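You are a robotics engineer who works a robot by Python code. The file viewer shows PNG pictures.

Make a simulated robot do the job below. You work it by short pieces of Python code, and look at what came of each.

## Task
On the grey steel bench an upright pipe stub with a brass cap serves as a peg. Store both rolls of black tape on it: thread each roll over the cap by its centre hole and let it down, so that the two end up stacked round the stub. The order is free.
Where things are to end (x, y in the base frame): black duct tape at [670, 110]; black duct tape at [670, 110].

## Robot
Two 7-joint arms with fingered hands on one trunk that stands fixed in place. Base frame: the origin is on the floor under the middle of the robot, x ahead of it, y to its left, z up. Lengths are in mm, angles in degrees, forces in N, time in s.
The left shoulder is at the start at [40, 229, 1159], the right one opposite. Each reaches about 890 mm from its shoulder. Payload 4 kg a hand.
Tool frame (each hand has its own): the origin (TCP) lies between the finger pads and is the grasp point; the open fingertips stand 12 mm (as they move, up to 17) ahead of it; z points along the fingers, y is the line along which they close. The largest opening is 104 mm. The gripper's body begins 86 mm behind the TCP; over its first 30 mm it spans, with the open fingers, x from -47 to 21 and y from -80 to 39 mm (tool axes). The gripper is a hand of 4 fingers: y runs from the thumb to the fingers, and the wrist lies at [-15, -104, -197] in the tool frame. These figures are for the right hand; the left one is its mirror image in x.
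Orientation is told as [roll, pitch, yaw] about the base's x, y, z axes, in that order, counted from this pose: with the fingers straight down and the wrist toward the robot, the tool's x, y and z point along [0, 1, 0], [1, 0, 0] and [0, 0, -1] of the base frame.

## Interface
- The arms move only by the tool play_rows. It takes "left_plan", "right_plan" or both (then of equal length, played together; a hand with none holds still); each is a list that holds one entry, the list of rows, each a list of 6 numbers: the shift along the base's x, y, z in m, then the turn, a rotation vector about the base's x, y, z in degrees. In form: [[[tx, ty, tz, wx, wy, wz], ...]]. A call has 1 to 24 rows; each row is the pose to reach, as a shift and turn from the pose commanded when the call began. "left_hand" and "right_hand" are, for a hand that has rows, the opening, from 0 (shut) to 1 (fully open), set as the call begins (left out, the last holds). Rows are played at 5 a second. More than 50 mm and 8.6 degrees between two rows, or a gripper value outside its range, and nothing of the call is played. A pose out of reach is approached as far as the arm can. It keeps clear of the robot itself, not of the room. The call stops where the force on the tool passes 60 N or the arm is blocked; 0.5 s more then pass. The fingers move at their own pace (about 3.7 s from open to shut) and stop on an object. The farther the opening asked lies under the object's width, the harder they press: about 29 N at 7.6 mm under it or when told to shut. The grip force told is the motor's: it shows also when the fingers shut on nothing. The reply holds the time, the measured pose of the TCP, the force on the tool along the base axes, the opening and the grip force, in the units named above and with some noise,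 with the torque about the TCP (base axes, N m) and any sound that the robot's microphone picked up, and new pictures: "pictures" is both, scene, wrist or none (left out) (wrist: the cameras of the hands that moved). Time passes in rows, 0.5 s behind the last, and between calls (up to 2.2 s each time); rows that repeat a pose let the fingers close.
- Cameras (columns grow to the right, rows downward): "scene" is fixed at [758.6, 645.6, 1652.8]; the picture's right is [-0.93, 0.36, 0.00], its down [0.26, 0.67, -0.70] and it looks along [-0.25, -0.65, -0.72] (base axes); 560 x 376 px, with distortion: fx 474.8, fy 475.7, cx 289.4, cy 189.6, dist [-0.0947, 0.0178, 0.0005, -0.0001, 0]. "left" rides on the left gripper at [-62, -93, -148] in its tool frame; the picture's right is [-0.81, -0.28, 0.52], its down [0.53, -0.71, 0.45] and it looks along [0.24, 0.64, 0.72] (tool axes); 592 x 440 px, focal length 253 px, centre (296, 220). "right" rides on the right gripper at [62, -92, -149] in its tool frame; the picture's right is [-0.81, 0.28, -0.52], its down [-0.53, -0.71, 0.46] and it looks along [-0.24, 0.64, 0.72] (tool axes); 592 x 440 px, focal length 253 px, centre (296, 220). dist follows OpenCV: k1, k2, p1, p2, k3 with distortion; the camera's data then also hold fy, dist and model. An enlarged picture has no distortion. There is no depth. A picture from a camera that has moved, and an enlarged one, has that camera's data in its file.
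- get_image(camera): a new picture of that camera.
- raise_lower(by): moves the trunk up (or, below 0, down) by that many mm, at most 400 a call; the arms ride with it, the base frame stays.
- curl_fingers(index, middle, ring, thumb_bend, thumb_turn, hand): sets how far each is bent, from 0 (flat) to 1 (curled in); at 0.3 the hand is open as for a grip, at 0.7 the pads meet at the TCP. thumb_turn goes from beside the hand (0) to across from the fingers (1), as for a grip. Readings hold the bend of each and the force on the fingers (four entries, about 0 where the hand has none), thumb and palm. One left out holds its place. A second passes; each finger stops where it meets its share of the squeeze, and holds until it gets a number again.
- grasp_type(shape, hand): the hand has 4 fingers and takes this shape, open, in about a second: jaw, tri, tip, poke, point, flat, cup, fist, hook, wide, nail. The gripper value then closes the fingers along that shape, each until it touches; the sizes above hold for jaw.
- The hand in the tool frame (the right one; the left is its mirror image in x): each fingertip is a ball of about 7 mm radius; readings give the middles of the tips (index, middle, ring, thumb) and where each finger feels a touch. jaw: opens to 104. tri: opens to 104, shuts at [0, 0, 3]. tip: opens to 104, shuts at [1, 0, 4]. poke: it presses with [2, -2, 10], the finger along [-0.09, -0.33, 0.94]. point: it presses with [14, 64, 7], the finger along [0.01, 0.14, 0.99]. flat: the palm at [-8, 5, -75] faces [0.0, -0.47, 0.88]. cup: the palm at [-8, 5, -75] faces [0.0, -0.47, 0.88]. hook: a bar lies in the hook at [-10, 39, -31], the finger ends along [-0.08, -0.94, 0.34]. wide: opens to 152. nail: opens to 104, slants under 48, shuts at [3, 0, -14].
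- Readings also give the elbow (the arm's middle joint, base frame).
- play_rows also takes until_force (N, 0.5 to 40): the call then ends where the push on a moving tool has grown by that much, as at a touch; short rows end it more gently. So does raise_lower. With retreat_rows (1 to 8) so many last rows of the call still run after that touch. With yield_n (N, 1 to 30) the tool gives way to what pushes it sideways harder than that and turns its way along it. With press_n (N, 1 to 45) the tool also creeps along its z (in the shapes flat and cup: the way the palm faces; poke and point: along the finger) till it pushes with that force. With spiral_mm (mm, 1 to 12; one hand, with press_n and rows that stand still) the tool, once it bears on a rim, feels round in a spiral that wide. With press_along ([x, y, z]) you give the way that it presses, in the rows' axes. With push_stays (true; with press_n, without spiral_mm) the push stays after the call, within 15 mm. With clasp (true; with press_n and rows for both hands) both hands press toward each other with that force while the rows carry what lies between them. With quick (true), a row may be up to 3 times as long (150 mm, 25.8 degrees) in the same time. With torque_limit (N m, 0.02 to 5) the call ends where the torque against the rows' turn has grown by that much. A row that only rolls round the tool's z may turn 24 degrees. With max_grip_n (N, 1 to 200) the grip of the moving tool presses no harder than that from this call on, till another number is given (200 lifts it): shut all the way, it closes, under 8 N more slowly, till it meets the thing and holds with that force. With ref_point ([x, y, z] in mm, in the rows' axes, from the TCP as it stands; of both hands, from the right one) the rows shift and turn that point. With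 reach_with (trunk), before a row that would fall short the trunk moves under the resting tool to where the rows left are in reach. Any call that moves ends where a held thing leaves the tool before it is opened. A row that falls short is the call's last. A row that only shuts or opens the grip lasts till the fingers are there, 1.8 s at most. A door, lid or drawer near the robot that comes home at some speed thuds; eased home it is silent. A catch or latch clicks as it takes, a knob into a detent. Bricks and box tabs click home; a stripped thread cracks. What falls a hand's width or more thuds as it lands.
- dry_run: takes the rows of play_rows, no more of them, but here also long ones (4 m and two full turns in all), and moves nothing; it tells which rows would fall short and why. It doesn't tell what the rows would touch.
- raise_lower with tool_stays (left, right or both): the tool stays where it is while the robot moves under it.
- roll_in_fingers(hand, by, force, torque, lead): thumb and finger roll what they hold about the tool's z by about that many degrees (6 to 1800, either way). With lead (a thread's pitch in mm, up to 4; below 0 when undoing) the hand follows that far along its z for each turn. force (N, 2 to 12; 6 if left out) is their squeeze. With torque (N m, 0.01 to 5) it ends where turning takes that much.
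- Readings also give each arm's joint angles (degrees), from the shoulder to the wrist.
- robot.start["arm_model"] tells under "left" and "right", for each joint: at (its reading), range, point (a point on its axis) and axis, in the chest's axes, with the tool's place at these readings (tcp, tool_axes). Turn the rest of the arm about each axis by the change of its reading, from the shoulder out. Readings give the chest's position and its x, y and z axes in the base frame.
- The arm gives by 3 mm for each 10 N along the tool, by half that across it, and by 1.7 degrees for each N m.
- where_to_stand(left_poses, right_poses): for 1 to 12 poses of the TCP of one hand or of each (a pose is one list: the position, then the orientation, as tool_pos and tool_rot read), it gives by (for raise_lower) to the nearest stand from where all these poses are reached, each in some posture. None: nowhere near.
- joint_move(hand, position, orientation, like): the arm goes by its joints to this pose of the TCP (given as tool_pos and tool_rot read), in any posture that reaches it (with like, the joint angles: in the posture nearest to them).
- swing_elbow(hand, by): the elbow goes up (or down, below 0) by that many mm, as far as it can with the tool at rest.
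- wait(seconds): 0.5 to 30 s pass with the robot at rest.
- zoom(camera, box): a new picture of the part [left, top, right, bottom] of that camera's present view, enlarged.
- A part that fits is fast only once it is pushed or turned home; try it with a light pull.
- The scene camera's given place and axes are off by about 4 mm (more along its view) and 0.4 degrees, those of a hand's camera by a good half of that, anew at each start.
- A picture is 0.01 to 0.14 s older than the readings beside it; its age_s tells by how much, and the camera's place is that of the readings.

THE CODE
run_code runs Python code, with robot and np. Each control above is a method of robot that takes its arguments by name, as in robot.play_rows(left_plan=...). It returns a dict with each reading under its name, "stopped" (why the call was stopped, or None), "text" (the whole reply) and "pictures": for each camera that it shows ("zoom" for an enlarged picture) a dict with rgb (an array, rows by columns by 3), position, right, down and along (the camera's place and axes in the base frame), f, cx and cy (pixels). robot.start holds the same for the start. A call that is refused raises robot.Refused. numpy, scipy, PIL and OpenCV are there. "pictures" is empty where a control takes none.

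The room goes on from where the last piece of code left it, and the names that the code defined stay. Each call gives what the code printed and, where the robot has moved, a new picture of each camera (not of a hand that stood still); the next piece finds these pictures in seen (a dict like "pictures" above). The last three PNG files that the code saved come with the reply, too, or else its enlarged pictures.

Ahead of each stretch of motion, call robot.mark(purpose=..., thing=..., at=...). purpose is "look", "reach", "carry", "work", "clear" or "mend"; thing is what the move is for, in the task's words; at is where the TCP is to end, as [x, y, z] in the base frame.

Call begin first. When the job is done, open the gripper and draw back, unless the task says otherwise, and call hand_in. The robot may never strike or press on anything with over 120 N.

Request:
begin()

```text
The code runs in /workdir/runs/start0.
time: 0.0
left_tool_pos: [457.5, 252.8, 1144.6]
left_tool_rot: [0.2, 0.0, 0.1]
left_ft_force: [0.2, 0.2, -0.2]
left_ft_torque: [0.0, 0.0, 0.02]
left_gripper_width: 103.9
left_grip_force: 0.0
left_shape: jaw
left_bend: [0.3, 0.3, 0.3, 0.3, 0.97]
left_finger forces: [0.0, 0.1, 0.0, 0.1, 0.0, 0.0]
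left_fingertips: [[-6.2, 58.1, 3.4], [12.2, 58.0, 4.2], [28.1, 60.2, -0.5], [-0.4, -59.3, 1.9]]
left_joint angles: [80.6, 55.2, -39.5, 126.6, 74.2, -111.5, 56.9]
left_elbow: [251.5, 499.2, 1147.8]
right_tool_pos: [605.6, -135.0, 1181.4]
right_tool_rot: [-0.1, 0.1, 0.0]
right_ft_force: [0.3, -0.8, 0.1]
right_ft_torque: [-0.04, 0.02, 0.04]
right_gripper_width: 103.7
right_grip_force: 0.1
right_shape: jaw
right_bend: [0.3, 0.3, 0.3, 0.3, 0.97]
right_finger forces: [0.1, 0.0, 0.1, 0.1, 0.0, 0.0]
right_fingertips: [[6.7, 58.0, 3.4], [-11.4, 59.2, 4.1], [-28.2, 59.4, 0.0], [-0.3, -59.5, 2.1]]
right_joint angles: [97.1, 30.1, -60.8, 91.8, -116.5, 102.3, -128.0]
right_elbow: [347.9, -378.8, 1213.8]
trunk travel left (down, up): [-365.0, 142.0]
chest position: [16.4, 0.8, 1157.6]
chest axes: [[0.9999, -0.0002, -0.0137], [0.0002, 1.0, 0.0], [0.0137, 0.0, 0.9999]]
at 0 s; pictures: scene, right, left
```

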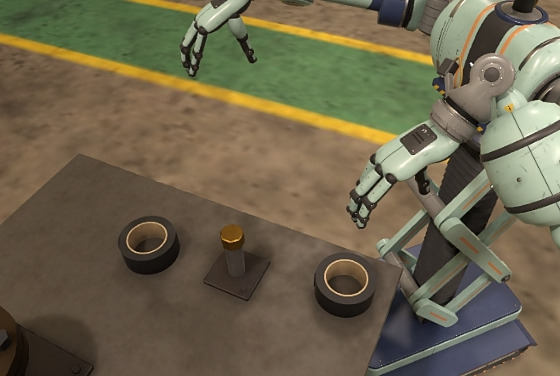

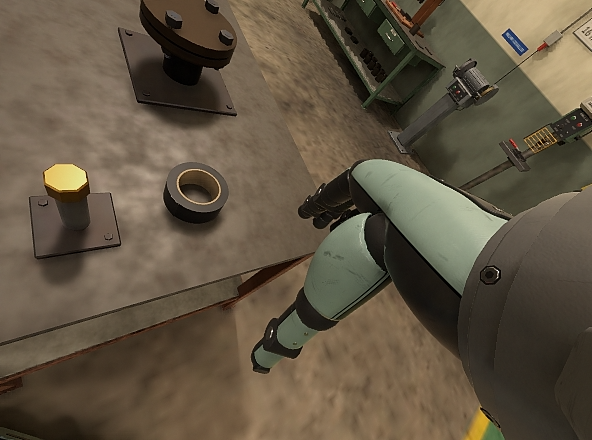

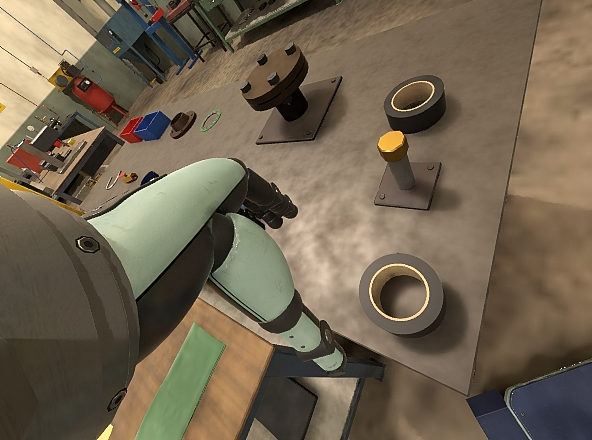

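```python
from PIL import Image
import cv2
S=robot.start
print(S.keys())
for k,v in S['pictures'].items():
    print(k,{a:(b if a!='rgb' else b.shape) for a,b in v.items()})
print(S['arm_model'])
Z={}
Z['s1']=robot.zoom(camera='scene',box=[100,195,200,295])['pictures']['zoom']
Z['s2']=robot.zoom(camera='scene',box=[185,210,285,310])['pictures']['zoom']
Z['s3']=robot.zoom(camera='scene',box=[295,235,395,335])['pictures']['zoom']
for k,v in Z.items():
    print(k,{a:(b if a!='rgb' else b.shape) for a,b in v.items()})
    Image.fromarray(v['rgb']).save(k+'.png')
```

```text
dict_keys(['stopped', 'text', 'time', 'left_tool_pos', 'left_tool_rot', 'left_ft_force', 'left_ft_torque', 'left_gripper_width', 'left_grip_force', 'left_shape', 'left_bend', 'left_finger forces', 'left_fingertips', 'left_joint angles', 'left_elbow', 'right_tool_pos', 'right_tool_rot', 'right_ft_force', 'right_ft_torque', 'right_gripper_width', 'right_grip_force', 'right_shape', 'right_bend', 'right_finger forces', 'right_fingertips', 'right_joint angles', 'right_elbow', 'trunk travel left (down, up)', 'chest position', 'chest axes', 'pictures', 'arm_model'])
scene {'position': array([ 758.6,  645.6, 1652.8]), 'right': array([-0.9346,  0.3558,  0.    ]), 'down': array([ 0.2554,  0.6708, -0.6963]), 'along': array([-0.2478, -0.6507, -0.7178]), 'f': 474.8, 'cx': 289.4, 'cy': 189.6, 'fy': 475.7, 'dist': array([-0.0947,  0.0178,  0.0005, -0.0001,  0.    ]), 'model': 'radial', 'age_s': 0.023, 'rgb': (376, 560, 3)}
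right {'position': array([ 514.4,  -73. , 1331.3]), 'right': array([ 0.2748, -0.8093,  0.5192]), 'down': array([-0.714 , -0.5335, -0.4535]), 'along': array([ 0.6439, -0.2461, -0.7244]), 'f': 252.9, 'cx': 296.0, 'cy': 220.0, 'age_s': 0.037, 'rgb': (440, 592, 3)}
left {'position': array([ 365.1,  190.3, 1292.3]), 'right': array([-0.2735, -0.8099, -0.519 ]), 'down': array([-0.7138,  0.5325, -0.4549]), 'along': array([ 0.6448,  0.246 , -0.7237]), 'f': 252.9, 'cx': 296.0, 'cy': 220.0, 'age_s': 0.041, 'rgb': (440, 592, 3)}
{'left': {'at': [80.61, 55.18, -39.47, 126.61, 74.17, -111.47, 56.92], 'range': [[-66.0, 170.0], [-23.0, 147.0], [-147.0, 147.0], [2.0, 144.0], [-164.0, 164.0], [-115.0, 115.0], [-172.0, 172.0]], 'point': [[24.2, 157.9, 0.7], [24.2, 228.9, 0.7], [82.5, 313.7, -8.1], [237.9, 500.7, -7.9], [280.3, 435.3, 63.1], [316.8, 267.8, 192.0], [351.2, 268.0, 149.1]], 'axis': [[0.0, -1.0, 0.0], [0.1497, 0.0, 0.9887], [-0.5646, -0.821, 0.0855], [0.5315, -0.4408, -0.7233], [-0.1702, 0.781, -0.601], [-0.6533, -0.546, -0.5245], [-0.6243, -0.0035, 0.7812]], 'slides': [False, False, False, False, False, False, False], 'tcp': [426.9, 253.5, -2.2], 'tool_axes': [[-0.0023, 1.0, 0.0025], [0.9996, 0.0023, 0.0284], [0.0284, 0.0026, -0.9996]]}, 'right': {'at': [97.09, 30.09, -60.76, 91.8, -116.54, 102.25, -128.04], 'range': [[-66.0, 170.0], [-23.0, 147.0], [-147.0, 147.0], [2.0, 144.0], [-164.0, 164.0], [-115.0, 115.0], [-172.0, 172.0]], 'point': [[24.2, -157.9, 0.7], [24.2, -228.9, 0.7], [112.8, -280.7, 12.9], [330.6, -378.7, 58.0], [391.3, -315.4, 116.7], [464.1, -150.1, 232.4], [498.4, -150.3, 189.4]], 'axis': [[0.0, -1.0, 0.0], [0.137, 0.0, -0.9906], [0.8571, -0.5013, 0.1185], [-0.362, -0.4226, 0.8309], [0.3393, 0.7704, 0.5397], [-0.615, 0.6158, -0.4925], [0.6236, -0.0024, -0.7818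]], 'slides': [False, False, False, False, False, False, False], 'tcp': [573.9, -135.7, 38.1], 'tool_axes': [[0.0011, 1.0, -0.0021], [0.9996, -0.0011, 0.0275], [0.0275, -0.0022, -0.9996]]}}
s1 {'position': array([ 758.6,  645.6, 1652.8]), 'right': array([-0.9346,  0.3558,  0.    ]), 'down': array([ 0.2554,  0.6708, -0.6963]), 'along': array([-0.2478, -0.6507, -0.7178]), 'f': 1750.0, 'cx': 801.0, 'cy': -20.0, 'age_s': 0.023, 'rgb': (375, 560, 3)}
s2 {'position': array([ 758.6,  645.6, 1652.8]), 'right': array([-0.9346,  0.3558,  0.    ]), 'down': array([ 0.2554,  0.6708, -0.6963]), 'along': array([-0.2478, -0.6507, -0.7178]), 'f': 1765.1, 'cx': 484.3, 'cy': -75.9, 'age_s': 0.023, 'rgb': (375, 560, 3)}
s3 {'position': array([ 758.6,  645.6, 1652.8]), 'right': array([-0.9346,  0.3558,  0.    ]), 'down': array([ 0.2554,  0.6708, -0.6963]), 'along': array([-0.2478, -0.6507, -0.7178]), 'f': 1753.0, 'cx': 72.0, 'cy': -167.4, 'age_s': 0.023, 'rgb': (375, 560, 3)}
at 0 s; pictures: s1.png, s2.png, s3.png
```

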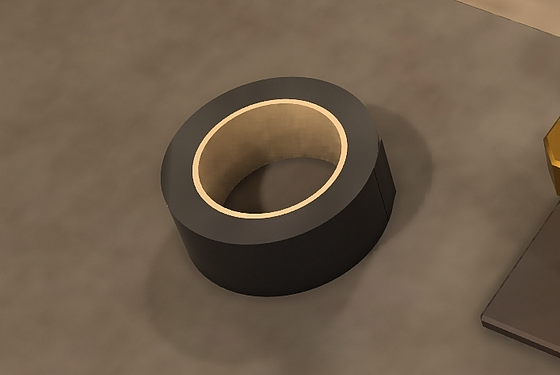

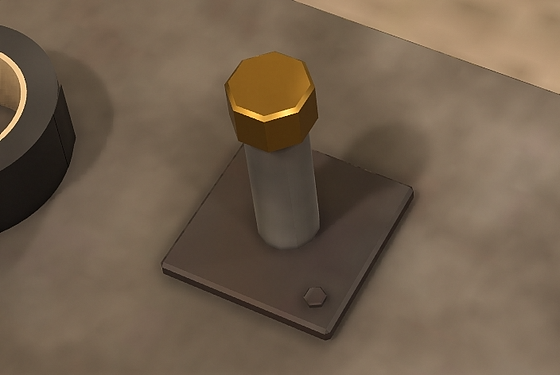

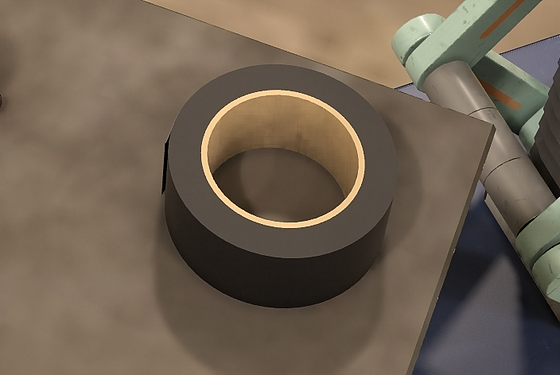

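```python
Z['l3']=robot.zoom(camera='left',box=[340,240,470,345])['pictures']['zoom']
Z['l2']=robot.zoom(camera='left',box=[345,120,475,220])['pictures']['zoom']
Z['l1']=robot.zoom(camera='left',box=[365,65,465,140])['pictures']['zoom']
for k in ['l1','l2','l3']:
    v=Z[k]
    print(k,{a:(b if a!='rgb' else b.shape) for a,b in v.items()})
    Image.fromarray(v['rgb']).save(k+'.png')
```

```text
l1 {'position': array([ 365.1,  190.3, 1292.3]), 'right': array([-0.2735, -0.8099, -0.519 ]), 'down': array([-0.7138,  0.5325, -0.4549]), 'along': array([ 0.6448,  0.246 , -0.7237]), 'f': 1483.7, 'cx': -402.1, 'cy': 909.3, 'age_s': 0.041, 'rgb': (440, 592, 3)}
l2 {'position': array([ 365.1,  190.3, 1292.3]), 'right': array([-0.2735, -0.8099, -0.519 ]), 'down': array([-0.7138,  0.5325, -0.4549]), 'along': array([ 0.6448,  0.246 , -0.7237]), 'f': 1112.8, 'cx': -205.6, 'cy': 440.0, 'age_s': 0.041, 'rgb': (440, 592, 3)}
l3 {'position': array([ 365.1,  190.3, 1292.3]), 'right': array([-0.2735, -0.8099, -0.519 ]), 'down': array([-0.7138,  0.5325, -0.4549]), 'along': array([ 0.6448,  0.246 , -0.7237]), 'f': 1059.8, 'cx': -160.8, 'cy': -83.8, 'age_s': 0.041, 'rgb': (440, 592, 3)}
at 0 s; pictures: l1.png, l2.png, l3.png
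```

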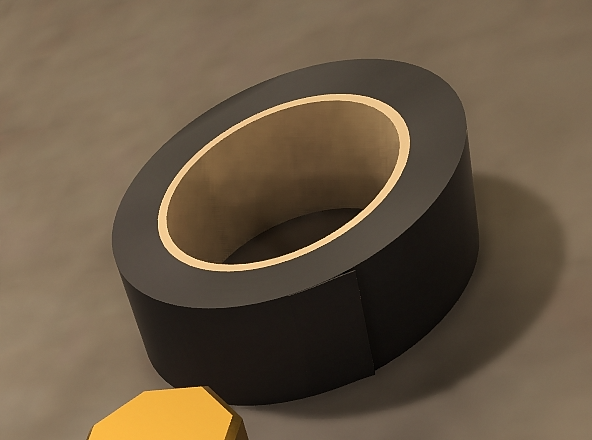

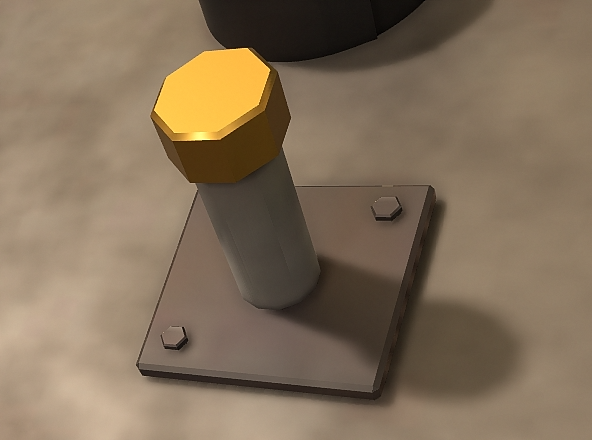

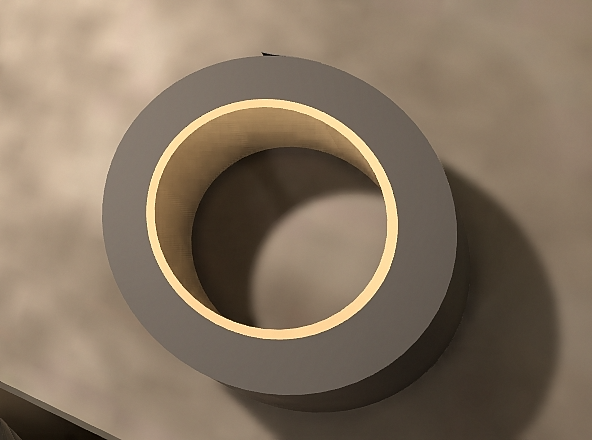

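```python
Z['r1']=robot.zoom(camera='right',box=[145,155,245,230])['pictures']['zoom']
Z['r2']=robot.zoom(camera='right',box=[5,155,145,265])['pictures']['zoom']
for k in ['r1','r2']:
    v=Z[k]
    print(k,{a:(b if a!='rgb' else b.shape) for a,b in v.items()})
    Image.fromarray(v['rgb']).save(k+'.png')
```

```text
r1 {'position': array([ 514.4,  -73. , 1331.3]), 'right': array([ 0.2748, -0.8093,  0.5192]), 'down': array([-0.714 , -0.5335, -0.4535]), 'along': array([ 0.6439, -0.2461, -0.7244]), 'f': 1483.7, 'cx': 888.5, 'cy': 381.3, 'age_s': 0.037, 'rgb': (440, 592, 3)}
r2 {'position': array([ 514.4,  -73. , 1331.3]), 'right': array([ 0.2748, -0.8093,  0.5192]), 'down': array([-0.714 , -0.5335, -0.4535]), 'along': array([ 0.6439, -0.2461, -0.7244]), 'f': 1011.6, 'cx': 1180.0, 'cy': 260.0, 'age_s': 0.037, 'rgb': (440, 592, 3)}
at 0 s; pictures: r1.png, r2.png
```

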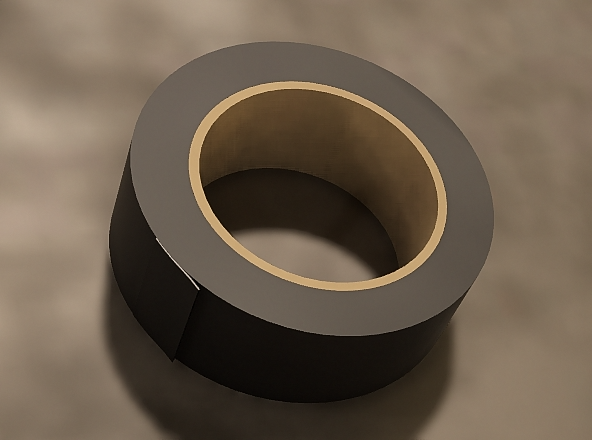

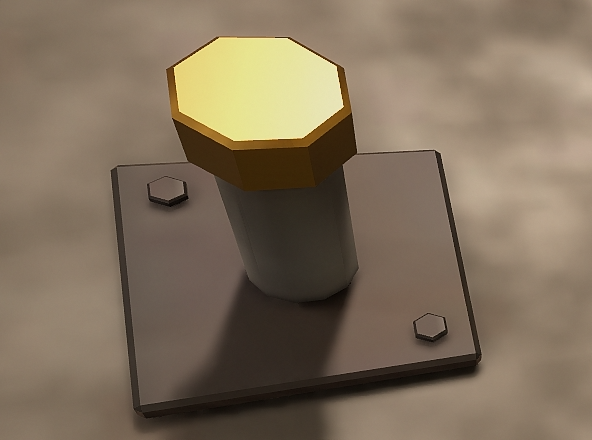

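```python
from scipy.optimize import least_squares
from scipy.spatial.transform import Rotation as Rot
def ray(c,u,v):
    d=c['along']+c['right']*(u-c['cx'])/c['f']+c['down']*(v-c['cy'])/c.get('fy',c['f'])
    return np.array(c['position'],float), d/np.linalg.norm(d)
def proj(c,P):
    P=np.atleast_2d(P)-c['position']
    z=P@c['along']
    return np.stack([c['cx']+c['f']*(P@c['right'])/z, c['cy']+c.get('fy',c['f'])*(P@c['down'])/z],1)
def tri(obs):
    A=np.zeros((3,3));b=np.zeros(3)
    for c,u,v in obs:
        o,d=ray(c,u,v);M=np.eye(3)-np.outer(d,d);A+=M;b+=M@o
    P=np.linalg.solve(A,b)
    return P,[round(float(np.linalg.norm(np.cross(P-ray(c,u,v)[0],ray(c,u,v)[1]))),1) for c,u,v in obs]
def onz(c,u,v,z):
    o,d=ray(c,u,v);return o+d*(z-o[2])/d[2]
print('cap',tri([(Z['s2'],270,83),(Z['l2'],213,92),(Z['r2'],258,88)]))
print('bolt -x -y',tri([(Z['l2'],386,206),(Z['r2'],430,325)]))
print('bolt +x +y',tri([(Z['s2'],315,295),(Z['l2'],174,336),(Z['r2'],167,189)]))
print('corner +x+y',tri([(Z['s2'],327,333),(Z['l2'],139,363),(Z['r2'],117,168)]))
print('corner -x+y',tri([(Z['s2'],411,188),(Z['l2'],375,386),(Z['r2'],140,405)]))
def ringpts(c,thr=None):
    im=c['rgb'].astype(float)
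    return im
E={}
for k in ['s1','s3','l1','l3','r1']:
    im=Z[k]['rgb'].astype(int)
    m=((im[...,0]>170)&(im[...,0]-im[...,2]>55)&(im[...,2]>80)).astype(np.uint8)
    n,lab,st,_=cv2.connectedComponentsWithStats(m)
    # ring: comp. with the biggest bbox near the middle
    best=max(range(1,n),key=lambda i:st[i,2]*st[i,3]*(abs(st[i,0]+st[i,2]/2-285)<70))
    cs,h=cv2.findContours((lab==best).astype(np.uint8),cv2.RETR_CCOMP,cv2.CHAIN_APPROX_NONE)
    cs=sorted(cs,key=cv2.contourArea,reverse=True)
    E[k]=cs[0][:,0,:].astype(float)
    print(k,cv2.fitEllipse(cs[0]),cv2.fitEllipse(cs[1]))
def fitcirc(P):
    A=np.c_[2*P[:,:2],np.ones(len(P))];s=np.linalg.lstsq(A,(P[:,:2]**2).sum(1),rcond=None)[0]
    r=np.sqrt(s[2]+s[0]**2+s[1]**2);return s[0],s[1],r,np.std(np.linalg.norm(P[:,:2]-s[:2],axis=1))
for z in range(820,921,10):
    print(z,[(k,np.round(fitcirc(np.array([onz(Z[k],u,v,z) for u,v in E[k]])),1).tolist()) for k in ['s1','l1','r1','s3','l3']])
```

```text
cap (array([666.54417427, 103.89829263, 988.75786957]), [3.5, 2.6, 4.8])
bolt -x -y (array([670.16533014,  53.79255029, 872.68110961]), [3.3, 3.3])
bolt +x +y (array([667.55257087, 153.15706366, 874.38091038]), [3.8, 2.2, 4.4])
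corner +x+y (array([668.13570695, 172.18549204, 868.77709103]), [4.7, 2.6, 4.2])
corner -x+y (array([599.56844607, 104.43674642, 869.80859755]), [4.5, 2.4, 5.1])
s1 ((269.3837585449219, 158.29737854003906), (112.85903930664062, 158.10511779785156), 70.97264099121094) ((268.5133972167969, 159.28636169433594), (105.2769775390625, 146.49114990234375), 73.71391296386719)
s3 ((282.43707275390625, 158.5520782470703), (135.52406311035156, 164.093017578125), 102.90111541748047) ((282.3285827636719, 158.79653930664062), (125.93386840820312, 153.36151123046875), 102.94709777832031)
l1 ((283.3451232910156, 182.14849853515625), (146.7117156982422, 269.7221984863281), 64.2451400756836) ((282.6432189941406, 182.1026153564453), (136.9547119140625, 251.3260955810547), 64.11398315429688)
l3 ((271.5246276855469, 218.8444366455078), (235.9968719482422, 253.54725646972656), 115.63438415527344) ((270.4578857421875, 219.47332763671875), (216.80799865722656, 236.3997802734375), 109.27587127685547)
r1 ((317.3157653808594, 185.6291961669922), (196.97853088378906, 265.79425048828125), 112.22761535644531) ((318.14208984375, 185.21336364746094), (184.23854064941406, 248.141357421875), 112.33519744873047)
820 [('s1', [823.7, -84.7, 45.4, 0.2]), ('l1', [921.4, -56.9, 49.8, 0.2]), ('r1', [891.0, 6.3, 49.2, 0.1]), ('s3', [450.9, 169.2, 45.5, 0.2]), ('l3', [514.7, 221.7, 49.8, 0.2])]
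830 [('s1', [822.9, -75.9, 44.9, 0.2]), ('l1', [909.6, -51.7, 48.7, 0.2]), ('r1', [883.6, 4.8, 48.2, 0.1]), ('s3', [454.6, 174.9, 44.9, 0.2]), ('l3', [511.6, 221.0, 48.7, 0.2])]
840 [('s1', [822.2, -67.1, 44.3, 0.2]), ('l1', [897.8, -46.5, 47.7, 0.2]), ('r1', [876.3, 3.2, 47.2, 0.1]), ('s3', [458.3, 180.7, 44.4, 0.2]), ('l3', [508.4, 220.3, 47.7, 0.2])]
850 [('s1', [821.4, -58.4, 43.8, 0.2]), ('l1', [886.0, -41.2, 46.6, 0.2]), ('r1', [868.9, 1.7, 46.3, 0.1]), ('s3', [462.0, 186.4, 43.8, 0.2]), ('l3', [505.2, 219.7, 46.6, 0.2])]
860 [('s1', [820.6, -49.6, 43.2, 0.2]), ('l1', [874.3, -36.0, 45.6, 0.2]), ('r1', [861.5, 0.1, 45.3, 0.1]), ('s3', [465.7, 192.1, 43.3, 0.2]), ('l3', [502.1, 219.0, 45.6, 0.2])]
870 [('s1', [819.8, -40.8, 42.7, 0.2]), ('l1', [862.5, -30.8, 44.5, 0.2]), ('r1', [854.2, -1.4, 44.4, 0.1]), ('s3', [469.4, 197.8, 42.7, 0.2]), ('l3', [498.9, 218.4, 44.5, 0.2])]
880 [('s1', [819.0, -32.1, 42.1, 0.2]), ('l1', [850.7, -25.5, 43.5, 0.1]), ('r1', [846.8, -3.0, 43.4, 0.1]), ('s3', [473.1, 203.5, 42.2, 0.2]), ('l3', [495.7, 217.7, 43.5, 0.2])]
890 [('s1', [818.2, -23.3, 41.6, 0.2]), ('l1', [838.9, -20.3, 42.4, 0.1]), ('r1', [839.4, -4.5, 42.4, 0.1]), ('s3', [476.8, 209.3, 41.6, 0.2]), ('l3', [492.5, 217.0, 42.4, 0.2])]
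900 [('s1', [817.5, -14.5, 41.0, 0.2]), ('l1', [827.2, -15.1, 41.4, 0.1]), ('r1', [832.1, -6.1, 41.5, 0.1]), ('s3', [480.5, 215.0, 41.1, 0.2]), ('l3', [489.4, 216.4, 41.4, 0.2])]
910 [('s1', [816.7, -5.8, 40.5, 0.2]), ('l1', [815.4, -9.8, 40.3, 0.1]), ('r1', [824.7, -7.6, 40.5, 0.1]), ('s3', [484.2, 220.7, 40.5, 0.2]), ('l3', [486.2, 215.7, 40.3, 0.2])]
920 [('s1', [815.9, 3.0, 39.9, 0.2]), ('l1', [803.6, -4.6, 39.2, 0.1]), ('r1', [817.3, -9.2, 39.6, 0.1]), ('s3', [487.9, 226.4, 40.0, 0.2]), ('l3', [483.0, 215.0, 39.2, 0.2])]
at 0 s; pictures: none, as the robot has not moved
```

```python
def adj(c,p):
    R=Rot.from_rotvec(np.radians(p[3:6])).as_matrix()
    d=dict(c);d['position']=c['position']+p[:3]
    for a in ['right','down','along']: d[a]=R@c[a]
    return d
pts={'cap':[('s2',270,83),('l2',213,92),('r2',258,88)],
'b1':[('l2',386,206),('r2',430,325)],
'b2':[('s2',315,295),('l2',174,336),('r2',167,189)],
'c1':[('s2',327,333),('l2',139,363),('r2',117,168)],
'c2':[('s2',411,188),('l2',375,386),('r2',140,405)],
'c3':[('s2',164,263),('r2',436,152)],
'c4':[('l2',429,187),('r2',475,353)],
'tab':[('l1',355,271),('r1',199,289)],
'tabb':[('l1',374,375),('r1',173,362)]}
names=list(pts)
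ci={'s':0,'l':1,'r':2}
def res(x):
    cp=x[:18].reshape(3,6);P=x[18:18+3*len(names)].reshape(-1,3);q=x[18+3*len(names):]
    r=[]
    sig=np.array([[4,4,4,.4,.4,.4],[2.4,2.4,2.4,.25,.25,.25],[2.4,2.4,2.4,.25,.25,.25]])
    r+=list((cp/sig).ravel())
    for n,p in zip(names,P):
        for k,u,v in pts[n]:
            r+=list((proj(adj(Z[k],cp[ci[k[0]]]),p)[0]-[u,v])/1.5)
    for k in E:
        c=adj(Z[k],cp[ci[k[0]]]);cen=q[0:2] if k[1]=='1' else q[2:4]
        pp=np.array([onz(c,u+.5,v+.5,q[4]) for u,v in E[k][::25]])
        r+=list((np.linalg.norm(pp[:,:2]-cen,axis=1)-q[5])/0.8)
    return np.array(r)
x0=np.r_[np.zeros(18),np.concatenate([tri([(Z[k],u,v) for k,u,v in pts[n]])[0] for n in names]),817,-8,486,217,908,40.5]
sol=least_squares(res,x0);x=sol.x
cp=x[:18].reshape(3,6);print(np.round(cp,2),sol.cost)
for n,p in zip(names,x[18:18+3*len(names)].reshape(-1,3)):print(n,np.round(p,1))
q=x[18+3*len(names):];print(np.round(q,1))
ZA={k:adj(v,cp[ci[k[0]]]) for k,v in Z.items()}
print('outer B',fitcirc(np.array([onz(ZA['l3'],u,v,q[4]) for u,v in [(102,215),(270,56),(457,235),(290,395)]])))
print('outer A',fitcirc(np.array([onz(ZA['r1'],u,v,q[4]) for u,v in [(130,155),(275,41),(494,220),(358,336)]])))
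cz=x[20]
print('cap',[np.round(np.linalg.norm(onz(ZA['r2'],u,v,cz-2)[:2]-x[18:20]),1) for u,v in [(167,68),(171,117),(233,150),(309,146),(351,109),(343,63)]])
h=robot.zoom(camera='scene',box=[160,0,290,87])['pictures']['zoom'];Z['hr']=h
Image.fromarray(h['rgb']).resize((1120,750)).save('hr.png')
h=robot.zoom(camera='scene',box=[320,110,500,235])['pictures']['zoom'];Z['hl']=h
Image.fromarray(h['rgb']).resize((1120,750)).save('hl.png')
```

```text
[[ 2.16 -1.06 -0.63 -0.04 -0.15  0.21]
 [ 1.49  1.45  1.05 -0.07 -0.05  0.27]
 [-2.26 -1.07 -0.82  0.04  0.08 -0.12]] 6.686852126329788
cap [669.6 104.  987.2]
b1 [670.4  54.5 872.4]
b2 [670.3 153.2 872.7]
c1 [670.7 172.3 867.2]
c2 [602.2 104.  868.2]
c3 [738.2 103.3 867.9]
c4 [670.3  36.1 868. ]
tab [ 7.651e+02 -5.000e-01  9.063e+02]
tabb [ 7.655e+02 -5.000e-01  8.581e+02]
[823.2  -9.  489.  217.5 907.1  40.7]
outer B (np.float64(488.95857326223205), np.float64(217.4940899614985), np.float64(57.42657604151499), np.float64(0.014997653265598147))
outer A (np.float64(823.227032181136), np.float64(-8.88000577656203), np.float64(57.49337374657754), np.float64(0.01290902647779242))
cap [np.float64(21.5), np.float64(21.3), np.float64(21.4), np.float64(22.0), np.float64(22.1), np.float64(23.6)]
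at 0 s; pictures: hr.png, hl.png
```

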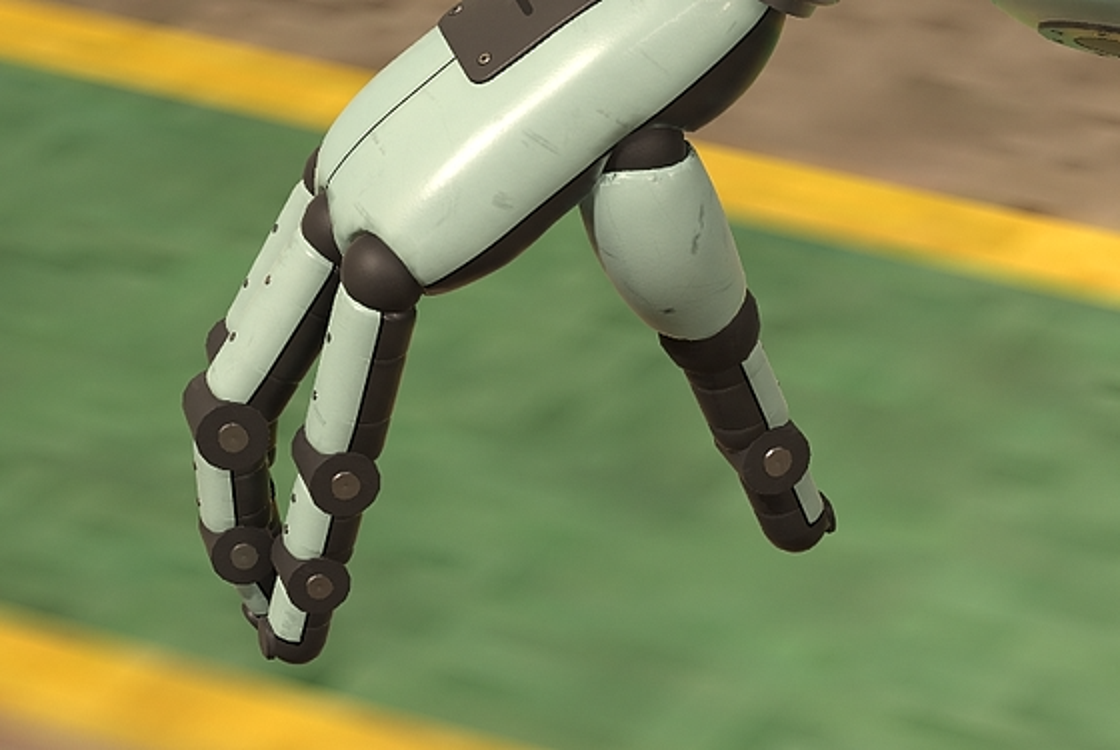

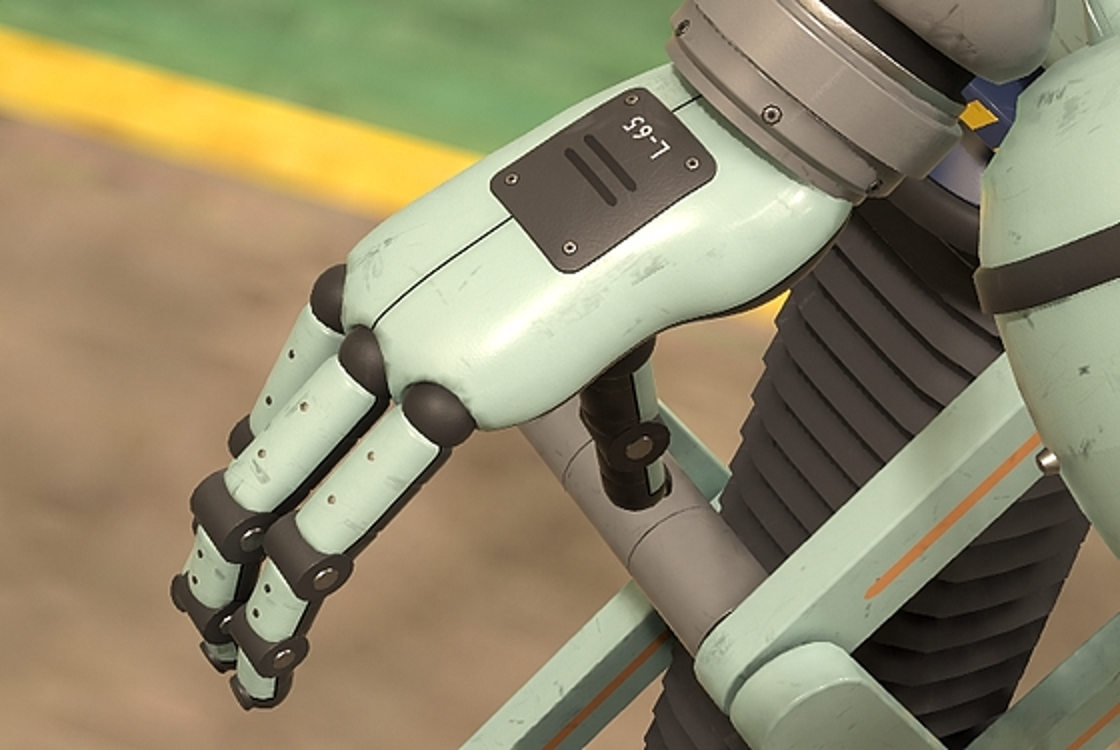

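```python
R0=np.array([[0,1,0],[1,0,0],[0,0,-1.]]).T
def Rof(rpy): return Rot.from_euler('xyz',rpy,degrees=True).as_matrix()@R0
def rpyof(R): return Rot.from_matrix(R@R0.T).as_euler('xyz',degrees=True)
c=adj(Z['hr'],cp[0]);T=np.array(S['right_tool_pos']);R=Rof(S['right_tool_rot'])
def ontoolx(u,v,xx):
    o,d=ray(c,u/2,v/2);o=R.T@(o-T);d=R.T@d
    return np.round(o+d*(xx-o[0])/d[0],1)
for n,u,v,xx in [('itip',297,635,6.7),('idip',319,587,16),('ipip',345,485,19),('imcp',378,272,13),('ttip',793,520,0),('tip',777,461,9),('tmcp',710,325,2),('tcmc',640,160,4),('mpip',233,437,-1),('mdip',243,556,-3)]:
    print(n,ontoolx(u,v,xx))
A=np.array([823.2,-9,892.]);B=np.array([489,217.5,892.]);P=np.array([670.2,104.3,901.])
def orient(hand,t,yaw):
    # tool z tilted t from straight down, heading yaw; y level
    if hand=='right': return [t,0,yaw-90]
    return [-t,0,yaw+90]
for t in [45,55]:
  for yaw in [-90,-70,-50]:
    o=orient('left',t,yaw)
    print('L',t,yaw,np.round(Rof(o)[:,2],2),robot.where_to_stand(left_poses=[list(B)+o,list(P+[0,0,150])+o,list(P)+o])['text'])
  for yaw in [90,70,50]:
    o=orient('right',t,yaw)
    print('R',t,yaw,np.round(Rof(o)[:,2],2),robot.where_to_stand(right_poses=[list(A)+o,list(P+[0,0,150])+o,list(P+[0,0,48])+o])['text'])
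```

```text
itip [ 6.7 56.3  3.5]
idip [ 16.   51.  -12.8]
ipip [ 19.   42.4 -37.2]
imcp [ 13.   27.9 -79.8]
ttip [  0.  -60.6   3.5]
tip [  9.  -55.3 -17.4]
tmcp [  2.  -44.3 -48.8]
tcmc [  4.  -31.6 -89.5]
mpip [ -1.   61.5 -41.7]
mdip [ -3.   63.7 -12.4]
L 45 -90 [ 0.   -0.71 -0.71] by: 0.0
L 45 -70 [ 0.24 -0.66 -0.71] by: 0.0
L 45 -50 [ 0.45 -0.54 -0.71] by: 0.0
R 45 90 [ 0.    0.71 -0.71] by: None
R 45 70 [ 0.24  0.66 -0.71] by: None
R 45 50 [ 0.45  0.54 -0.71] by: None
L 55 -90 [ 0.   -0.82 -0.57] by: -100.0
L 55 -70 [ 0.28 -0.77 -0.57] by: 0.0
L 55 -50 [ 0.53 -0.63 -0.57] by: 0.0
R 55 90 [ 0.    0.82 -0.57] by: None
R 55 70 [ 0.28  0.77 -0.57] by: None
R 55 50 [ 0.53  0.63 -0.57] by: -100.0
at 0 s; pictures: scene
```

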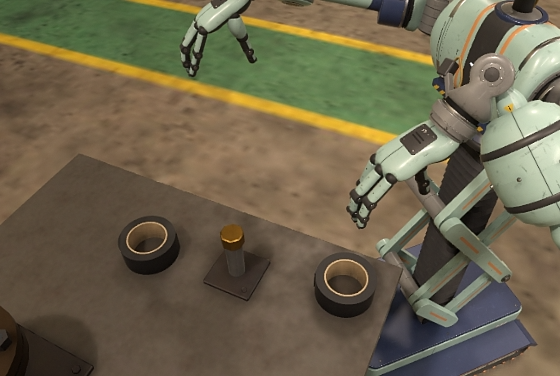

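```python
robot.mark(purpose='reach',thing='black duct tape',at=[825,-5,890])
r=robot.grasp_type(shape='wide',hand='right');print(r['text'])
h=robot.zoom(camera='scene',box=[160,0,290,87])['pictures']['zoom'];Z['hrw']=h
Image.fromarray(h['rgb']).resize((1120,750)).save('hrw.png')
```

```text
time: 0.9
left_tool_pos: [457.4, 254.2, 1143.2]
left_tool_rot: [0.3, 0.1, 0.1]
left_ft_force: [-0.6, 0.5, -0.6]
left_ft_torque: [-0.01, -0.01, 0.03]
left_gripper_width: 103.9
left_grip_force: 0.0
left_shape: jaw
left_bend: [0.3, 0.3, 0.3, 0.3, 0.97]
left_finger forces: [0.0, 0.0, 0.1, 0.0, 0.0, 0.0]
left_fingertips: [[-6.2, 58.1, 3.4], [12.2, 58.0, 4.2], [28.1, 60.2, -0.5], [-0.4, -59.3, 1.9]]
left_joint angles: [80.5, 55.3, -39.4, 126.7, 74.2, -111.5, 56.9]
left_elbow: [253.7, 498.9, 1150.7]
right_tool_pos: [606.8, -136.8, 1178.9]
right_tool_rot: [-0.2, 0.1, 0.0]
right_ft_force: [0.3, -0.1, 0.2]
right_ft_torque: [0.01, 0.0, 0.01]
right_gripper_width: 149.6
right_grip_force: 0.1
right_shape: wide
right_bend: [0.15, 0.17, 0.14, 0.0, 1.0]
right_finger forces: [0.0, 0.0, 0.1, 0.0, 0.0, 0.1]
right_fingertips: [[5.9, 81.5, -13.2], [-10.6, 82.3, -12.0], [-28.1, 81.6, -16.0], [-0.1, -83.9, -13.9]]
right_joint angles: [97.0, 30.2, -60.8, 91.9, -116.5, 102.3, -128.0]
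right_elbow: [344.6, -380.0, 1211.4]
trunk travel left (down, up): [-365.0, 142.0]
chest position: [16.4, 0.8, 1157.6]
chest axes: [[0.9999, -0.0002, -0.0136], [0.0002, 1.0, 0.0], [0.0136, 0.0, 0.9999]]
at 1 s; pictures: scene, right, hrw.png
```

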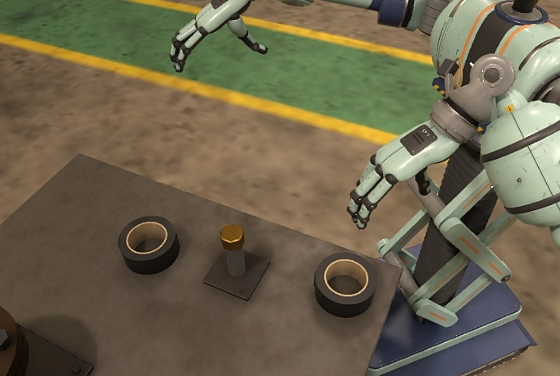

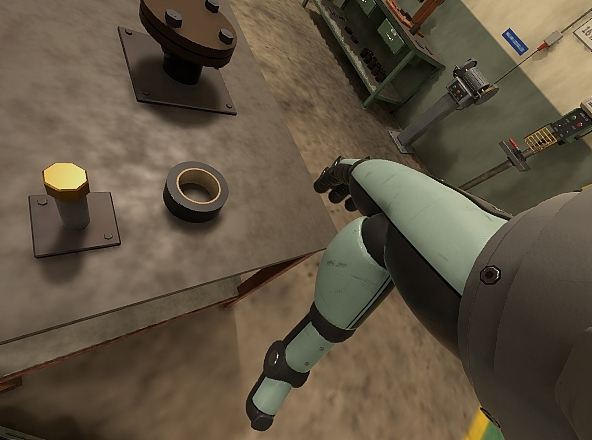

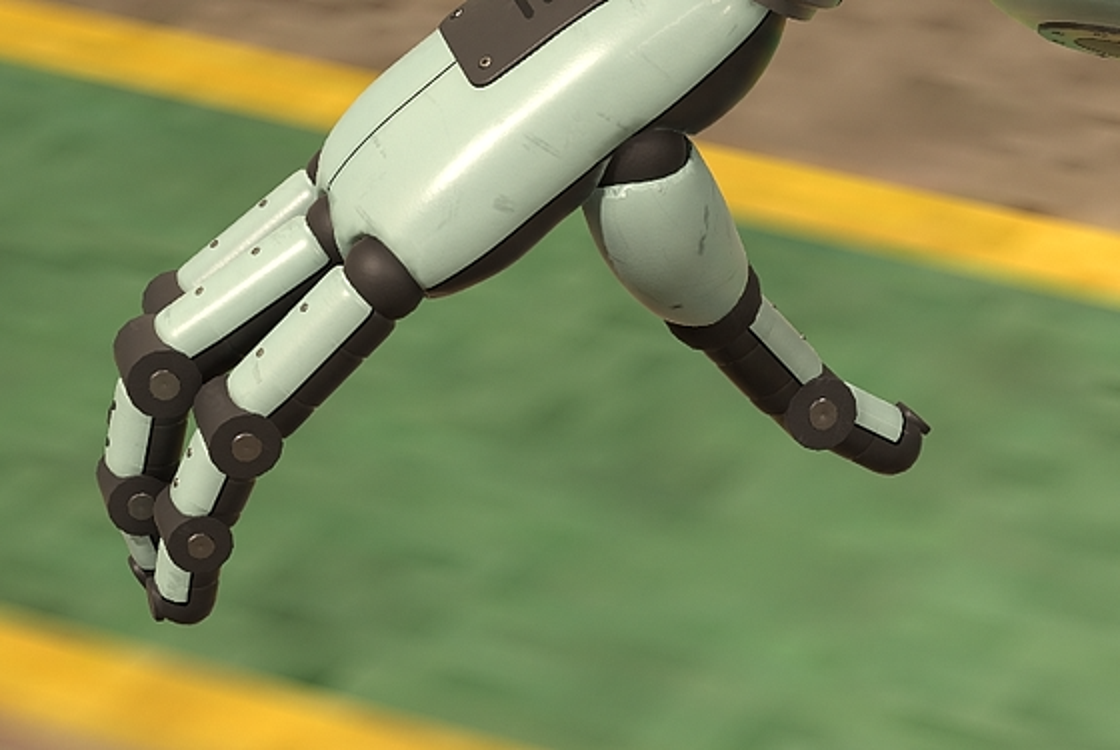

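```python
c=adj(Z['hrw'],cp[0]);T=np.array(r['right_tool_pos']);R=Rof(r['right_tool_rot'])
for n,u,v,xx in [('itip',187,596,6),('idip',200,545,16),('ipip',246,447,19),('imcp',381,275,13),('ttip',892,444,0),('tip',822,412,9),('tmcp',716,310,2),('tcmc',643,163,4),('mpip',164,384,-1),('mdip',141,506,-3)]:
    print(n,ontoolx(u,v,xx))
J0={'i':np.array([[13,29,-80],[10,46,-40],[8,54,-15],[6.5,58,3.4]]),
    'm':np.array([[-9,33,-78],[-10,63,-43],[-11,65,-14],[-11,59,4]]),
    'r':np.array([[-32,30,-80],[-30,56,-45],[-29,61,-18],[-28,59.5,0]]),
    't':np.array([[4,-31,-90],[2,-43,-50],[0,-53,-19],[0,-59.5,2]])}
J1={'i':np.array([[13,29,-80],[10,66,-55],[8,77,-31],[6,81.5,-13]]),
    'm':np.array([[-9,33,-78],[-10,78,-60],[-11,85,-31],[-11,82.3,-12]]),
    'r':np.array([[-32,30,-80],[-30,71,-60],[-29,80,-34],[-28,81.6,-16]]),
    't':np.array([[4,-31,-90],[2,-44,-52],[0,-64,-27],[0,-84,-14]])}
rad={'i':[10,9,8,7],'m':[10,9,8,7],'r':[10,9,8,7],'t':[14,10,8.5,7.5]}
def chain(f,s):
    J=J0[f]+(J1[f]-J0[f])*s
    u=np.linspace(0,3,31)
    return np.stack([np.interp(u,range(4),J[:,k]) for k in range(3)],1),np.interp(u,range(4),rad[f]),u
def Rg(t,rho):
    # right hand, heading +x ; rho lowers the thumb
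    return Rot.from_euler('x',-rho,degrees=True).as_matrix()@Rof(orient('right',t,0))
def sd(Pn):
    dr=np.linalg.norm(Pn[:,:2],axis=1)-57.5;dz=Pn[:,2]-48
    d=np.where((dr>0)&(dz>0),np.hypot(dr,dz),np.maximum(dr,dz));return d,dr,dz
def evalg(t,rho,ax,ay,hz):
    R=Rg(t,rho);T=np.array([ax,ay,hz]);out={};low=1e9
    for f in 'imrt':
        for s in np.arange(1,-1,-0.02):
            Pn,rr,u=chain(f,s);Pn=Pn@R.T+T
            low=min(low,(Pn[:,2]-rr).min())
            d,dr,dz=sd(Pn);k=np.argmin(d-rr)
            if d[k]-rr[k]<=0:
                az=np.degrees(np.arctan2(Pn[k,0],abs(Pn[k,1])))
                el=np.degrees(np.arctan2(max(dz[k],0),dr[k]))
                out[f]=(round(s,2),round(u[k],1),round(az),round(el),round(min(Pn[k,2],48)));break
    return {k:tuple(float(a) for a in v) for k,v in out.items()},round(low,1)
for t,rho,ax,ay,hz in [(55,0,5,0,34),(55,8,5,0,27),(55,8,10,3,27),(55,15,10,3,22),(60,15,10,3,22),(60,10,15,3,25),(65,10,15,3,26),(45,15,10,3,22),(55,20,10,3,24)]:
    R=Rg(t,rho);w=R@[-15,-104,-197]+[ax,ay,hz]
    print(t,rho,ax,ay,hz,evalg(t,rho,ax,ay,hz),'wrist',np.round(w),round(np.linalg.norm(w[:2])))
```

```text
itip [  6.   76.8 -12.2]
idip [ 16.   73.1 -29.6]
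ipip [ 19.   60.2 -51.6]
imcp [ 13.   25.9 -80.7]
ttip [  0.  -86.9 -12.2]
tip [  9.  -68.1 -28.7]
tmcp [  2.  -47.5 -53.6]
tcmc [  4.  -33.8 -90.4]
mpip [ -1.   72.4 -58.1]
mdip [ -3.   81.9 -30.2]
55 0 5 0 34 ({'i': (0.42, 2.2, -5.0, 20.0, 48.0), 'm': (0.22, 3.0, -1.0, 0.0, 25.0), 'r': (0.16, 3.0, -12.0, 0.0, 13.0), 't': (1.0, 1.8, -19.0, 38.0, 48.0)}, np.float64(5.5)) wrist [-165.  104.  135.] 195
55 8 5 0 27 ({'i': (0.48, 2.4, -3.0, 24.0, 48.0), 'm': (0.2, 3.0, -1.0, 0.0, 26.0), 'r': (0.06, 3.0, -11.0, 0.0, 13.0), 't': (1.0, 1.2, -32.0, 5.0, 48.0)}, np.float64(6.3)) wrist [-165.  117.  112.] 202
55 8 10 3 27 ({'i': (0.6, 2.4, 0.0, 36.0, 48.0), 'm': (0.34, 3.0, 2.0, 0.0, 28.0), 'r': (0.22, 3.0, -8.0, 0.0, 15.0), 't': (1.0, 1.1, -29.0, 37.0, 48.0)}, np.float64(8.2)) wrist [-160.  120.  112.] 200
55 15 10 3 22 ({'i': (0.62, 2.7, 4.0, 41.0, 48.0), 'm': (0.36, 3.0, 2.0, 0.0, 32.0), 'r': (0.18, 2.9, -9.0, 0.0, 19.0), 't': (1.0, 1.0, -30.0, 0.0, 41.0)}, np.float64(0.5)) wrist [-160.  130.   92.] 206
60 15 10 3 22 ({'i': (0.64, 2.6, 1.0, 46.0, 48.0), 'm': (0.36, 3.0, 3.0, 0.0, 31.0), 'r': (0.16, 2.9, -7.0, 0.0, 17.0), 't': (1.0, 1.0, -33.0, 0.0, 37.0)}, np.float64(-0.5)) wrist [-168.  126.   78.] 210
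60 10 15 3 25 ({'i': (0.62, 2.3, 2.0, 44.0, 48.0), 'm': (0.32, 0.6, -42.0, 58.0, 48.0), 'r': (0.22, 2.7, -6.0, 0.0, 16.0), 't': (1.0, 1.0, -30.0, 0.0, 45.0)}, np.float64(7.0)) wrist [-163.  120.   91.] 203
65 10 15 3 26 ({'i': (0.62, 2.3, 0.0, 42.0, 48.0), 'm': (0.56, 0.3, -55.0, 44.0, 48.0), 'r': (0.22, 2.7, -4.0, 0.0, 16.0), 't': (1.0, 1.0, -32.0, 0.0, 42.0)}, np.float64(6.7)) wrist [-170.  118.   77.] 207
45 15 10 3 22 ({'i': (0.6, 2.8, 7.0, 34.0, 48.0), 'm': (0.38, 3.0, 1.0, 0.0, 33.0), 'r': (0.2, 2.8, -13.0, 0.0, 24.0), 't': (1.0, 1.0, -25.0, 0.0, 47.0)}, np.float64(2.3)) wrist [-140.  137.  119.] 196
55 20 10 3 24 ({'i': (0.44, 3.0, 10.0, 71.0, 48.0), 'm': (0.42, 2.8, -1.0, 0.0, 43.0), 'r': (0.18, 2.6, -13.0, 0.0, 29.0), 't': (1.0, 1.0, -30.0, 0.0, 39.0)}, np.float64(-4.7)) wrist [-160.  135.   83.] 209
at 1 s; pictures: none, as the robot has not moved
```

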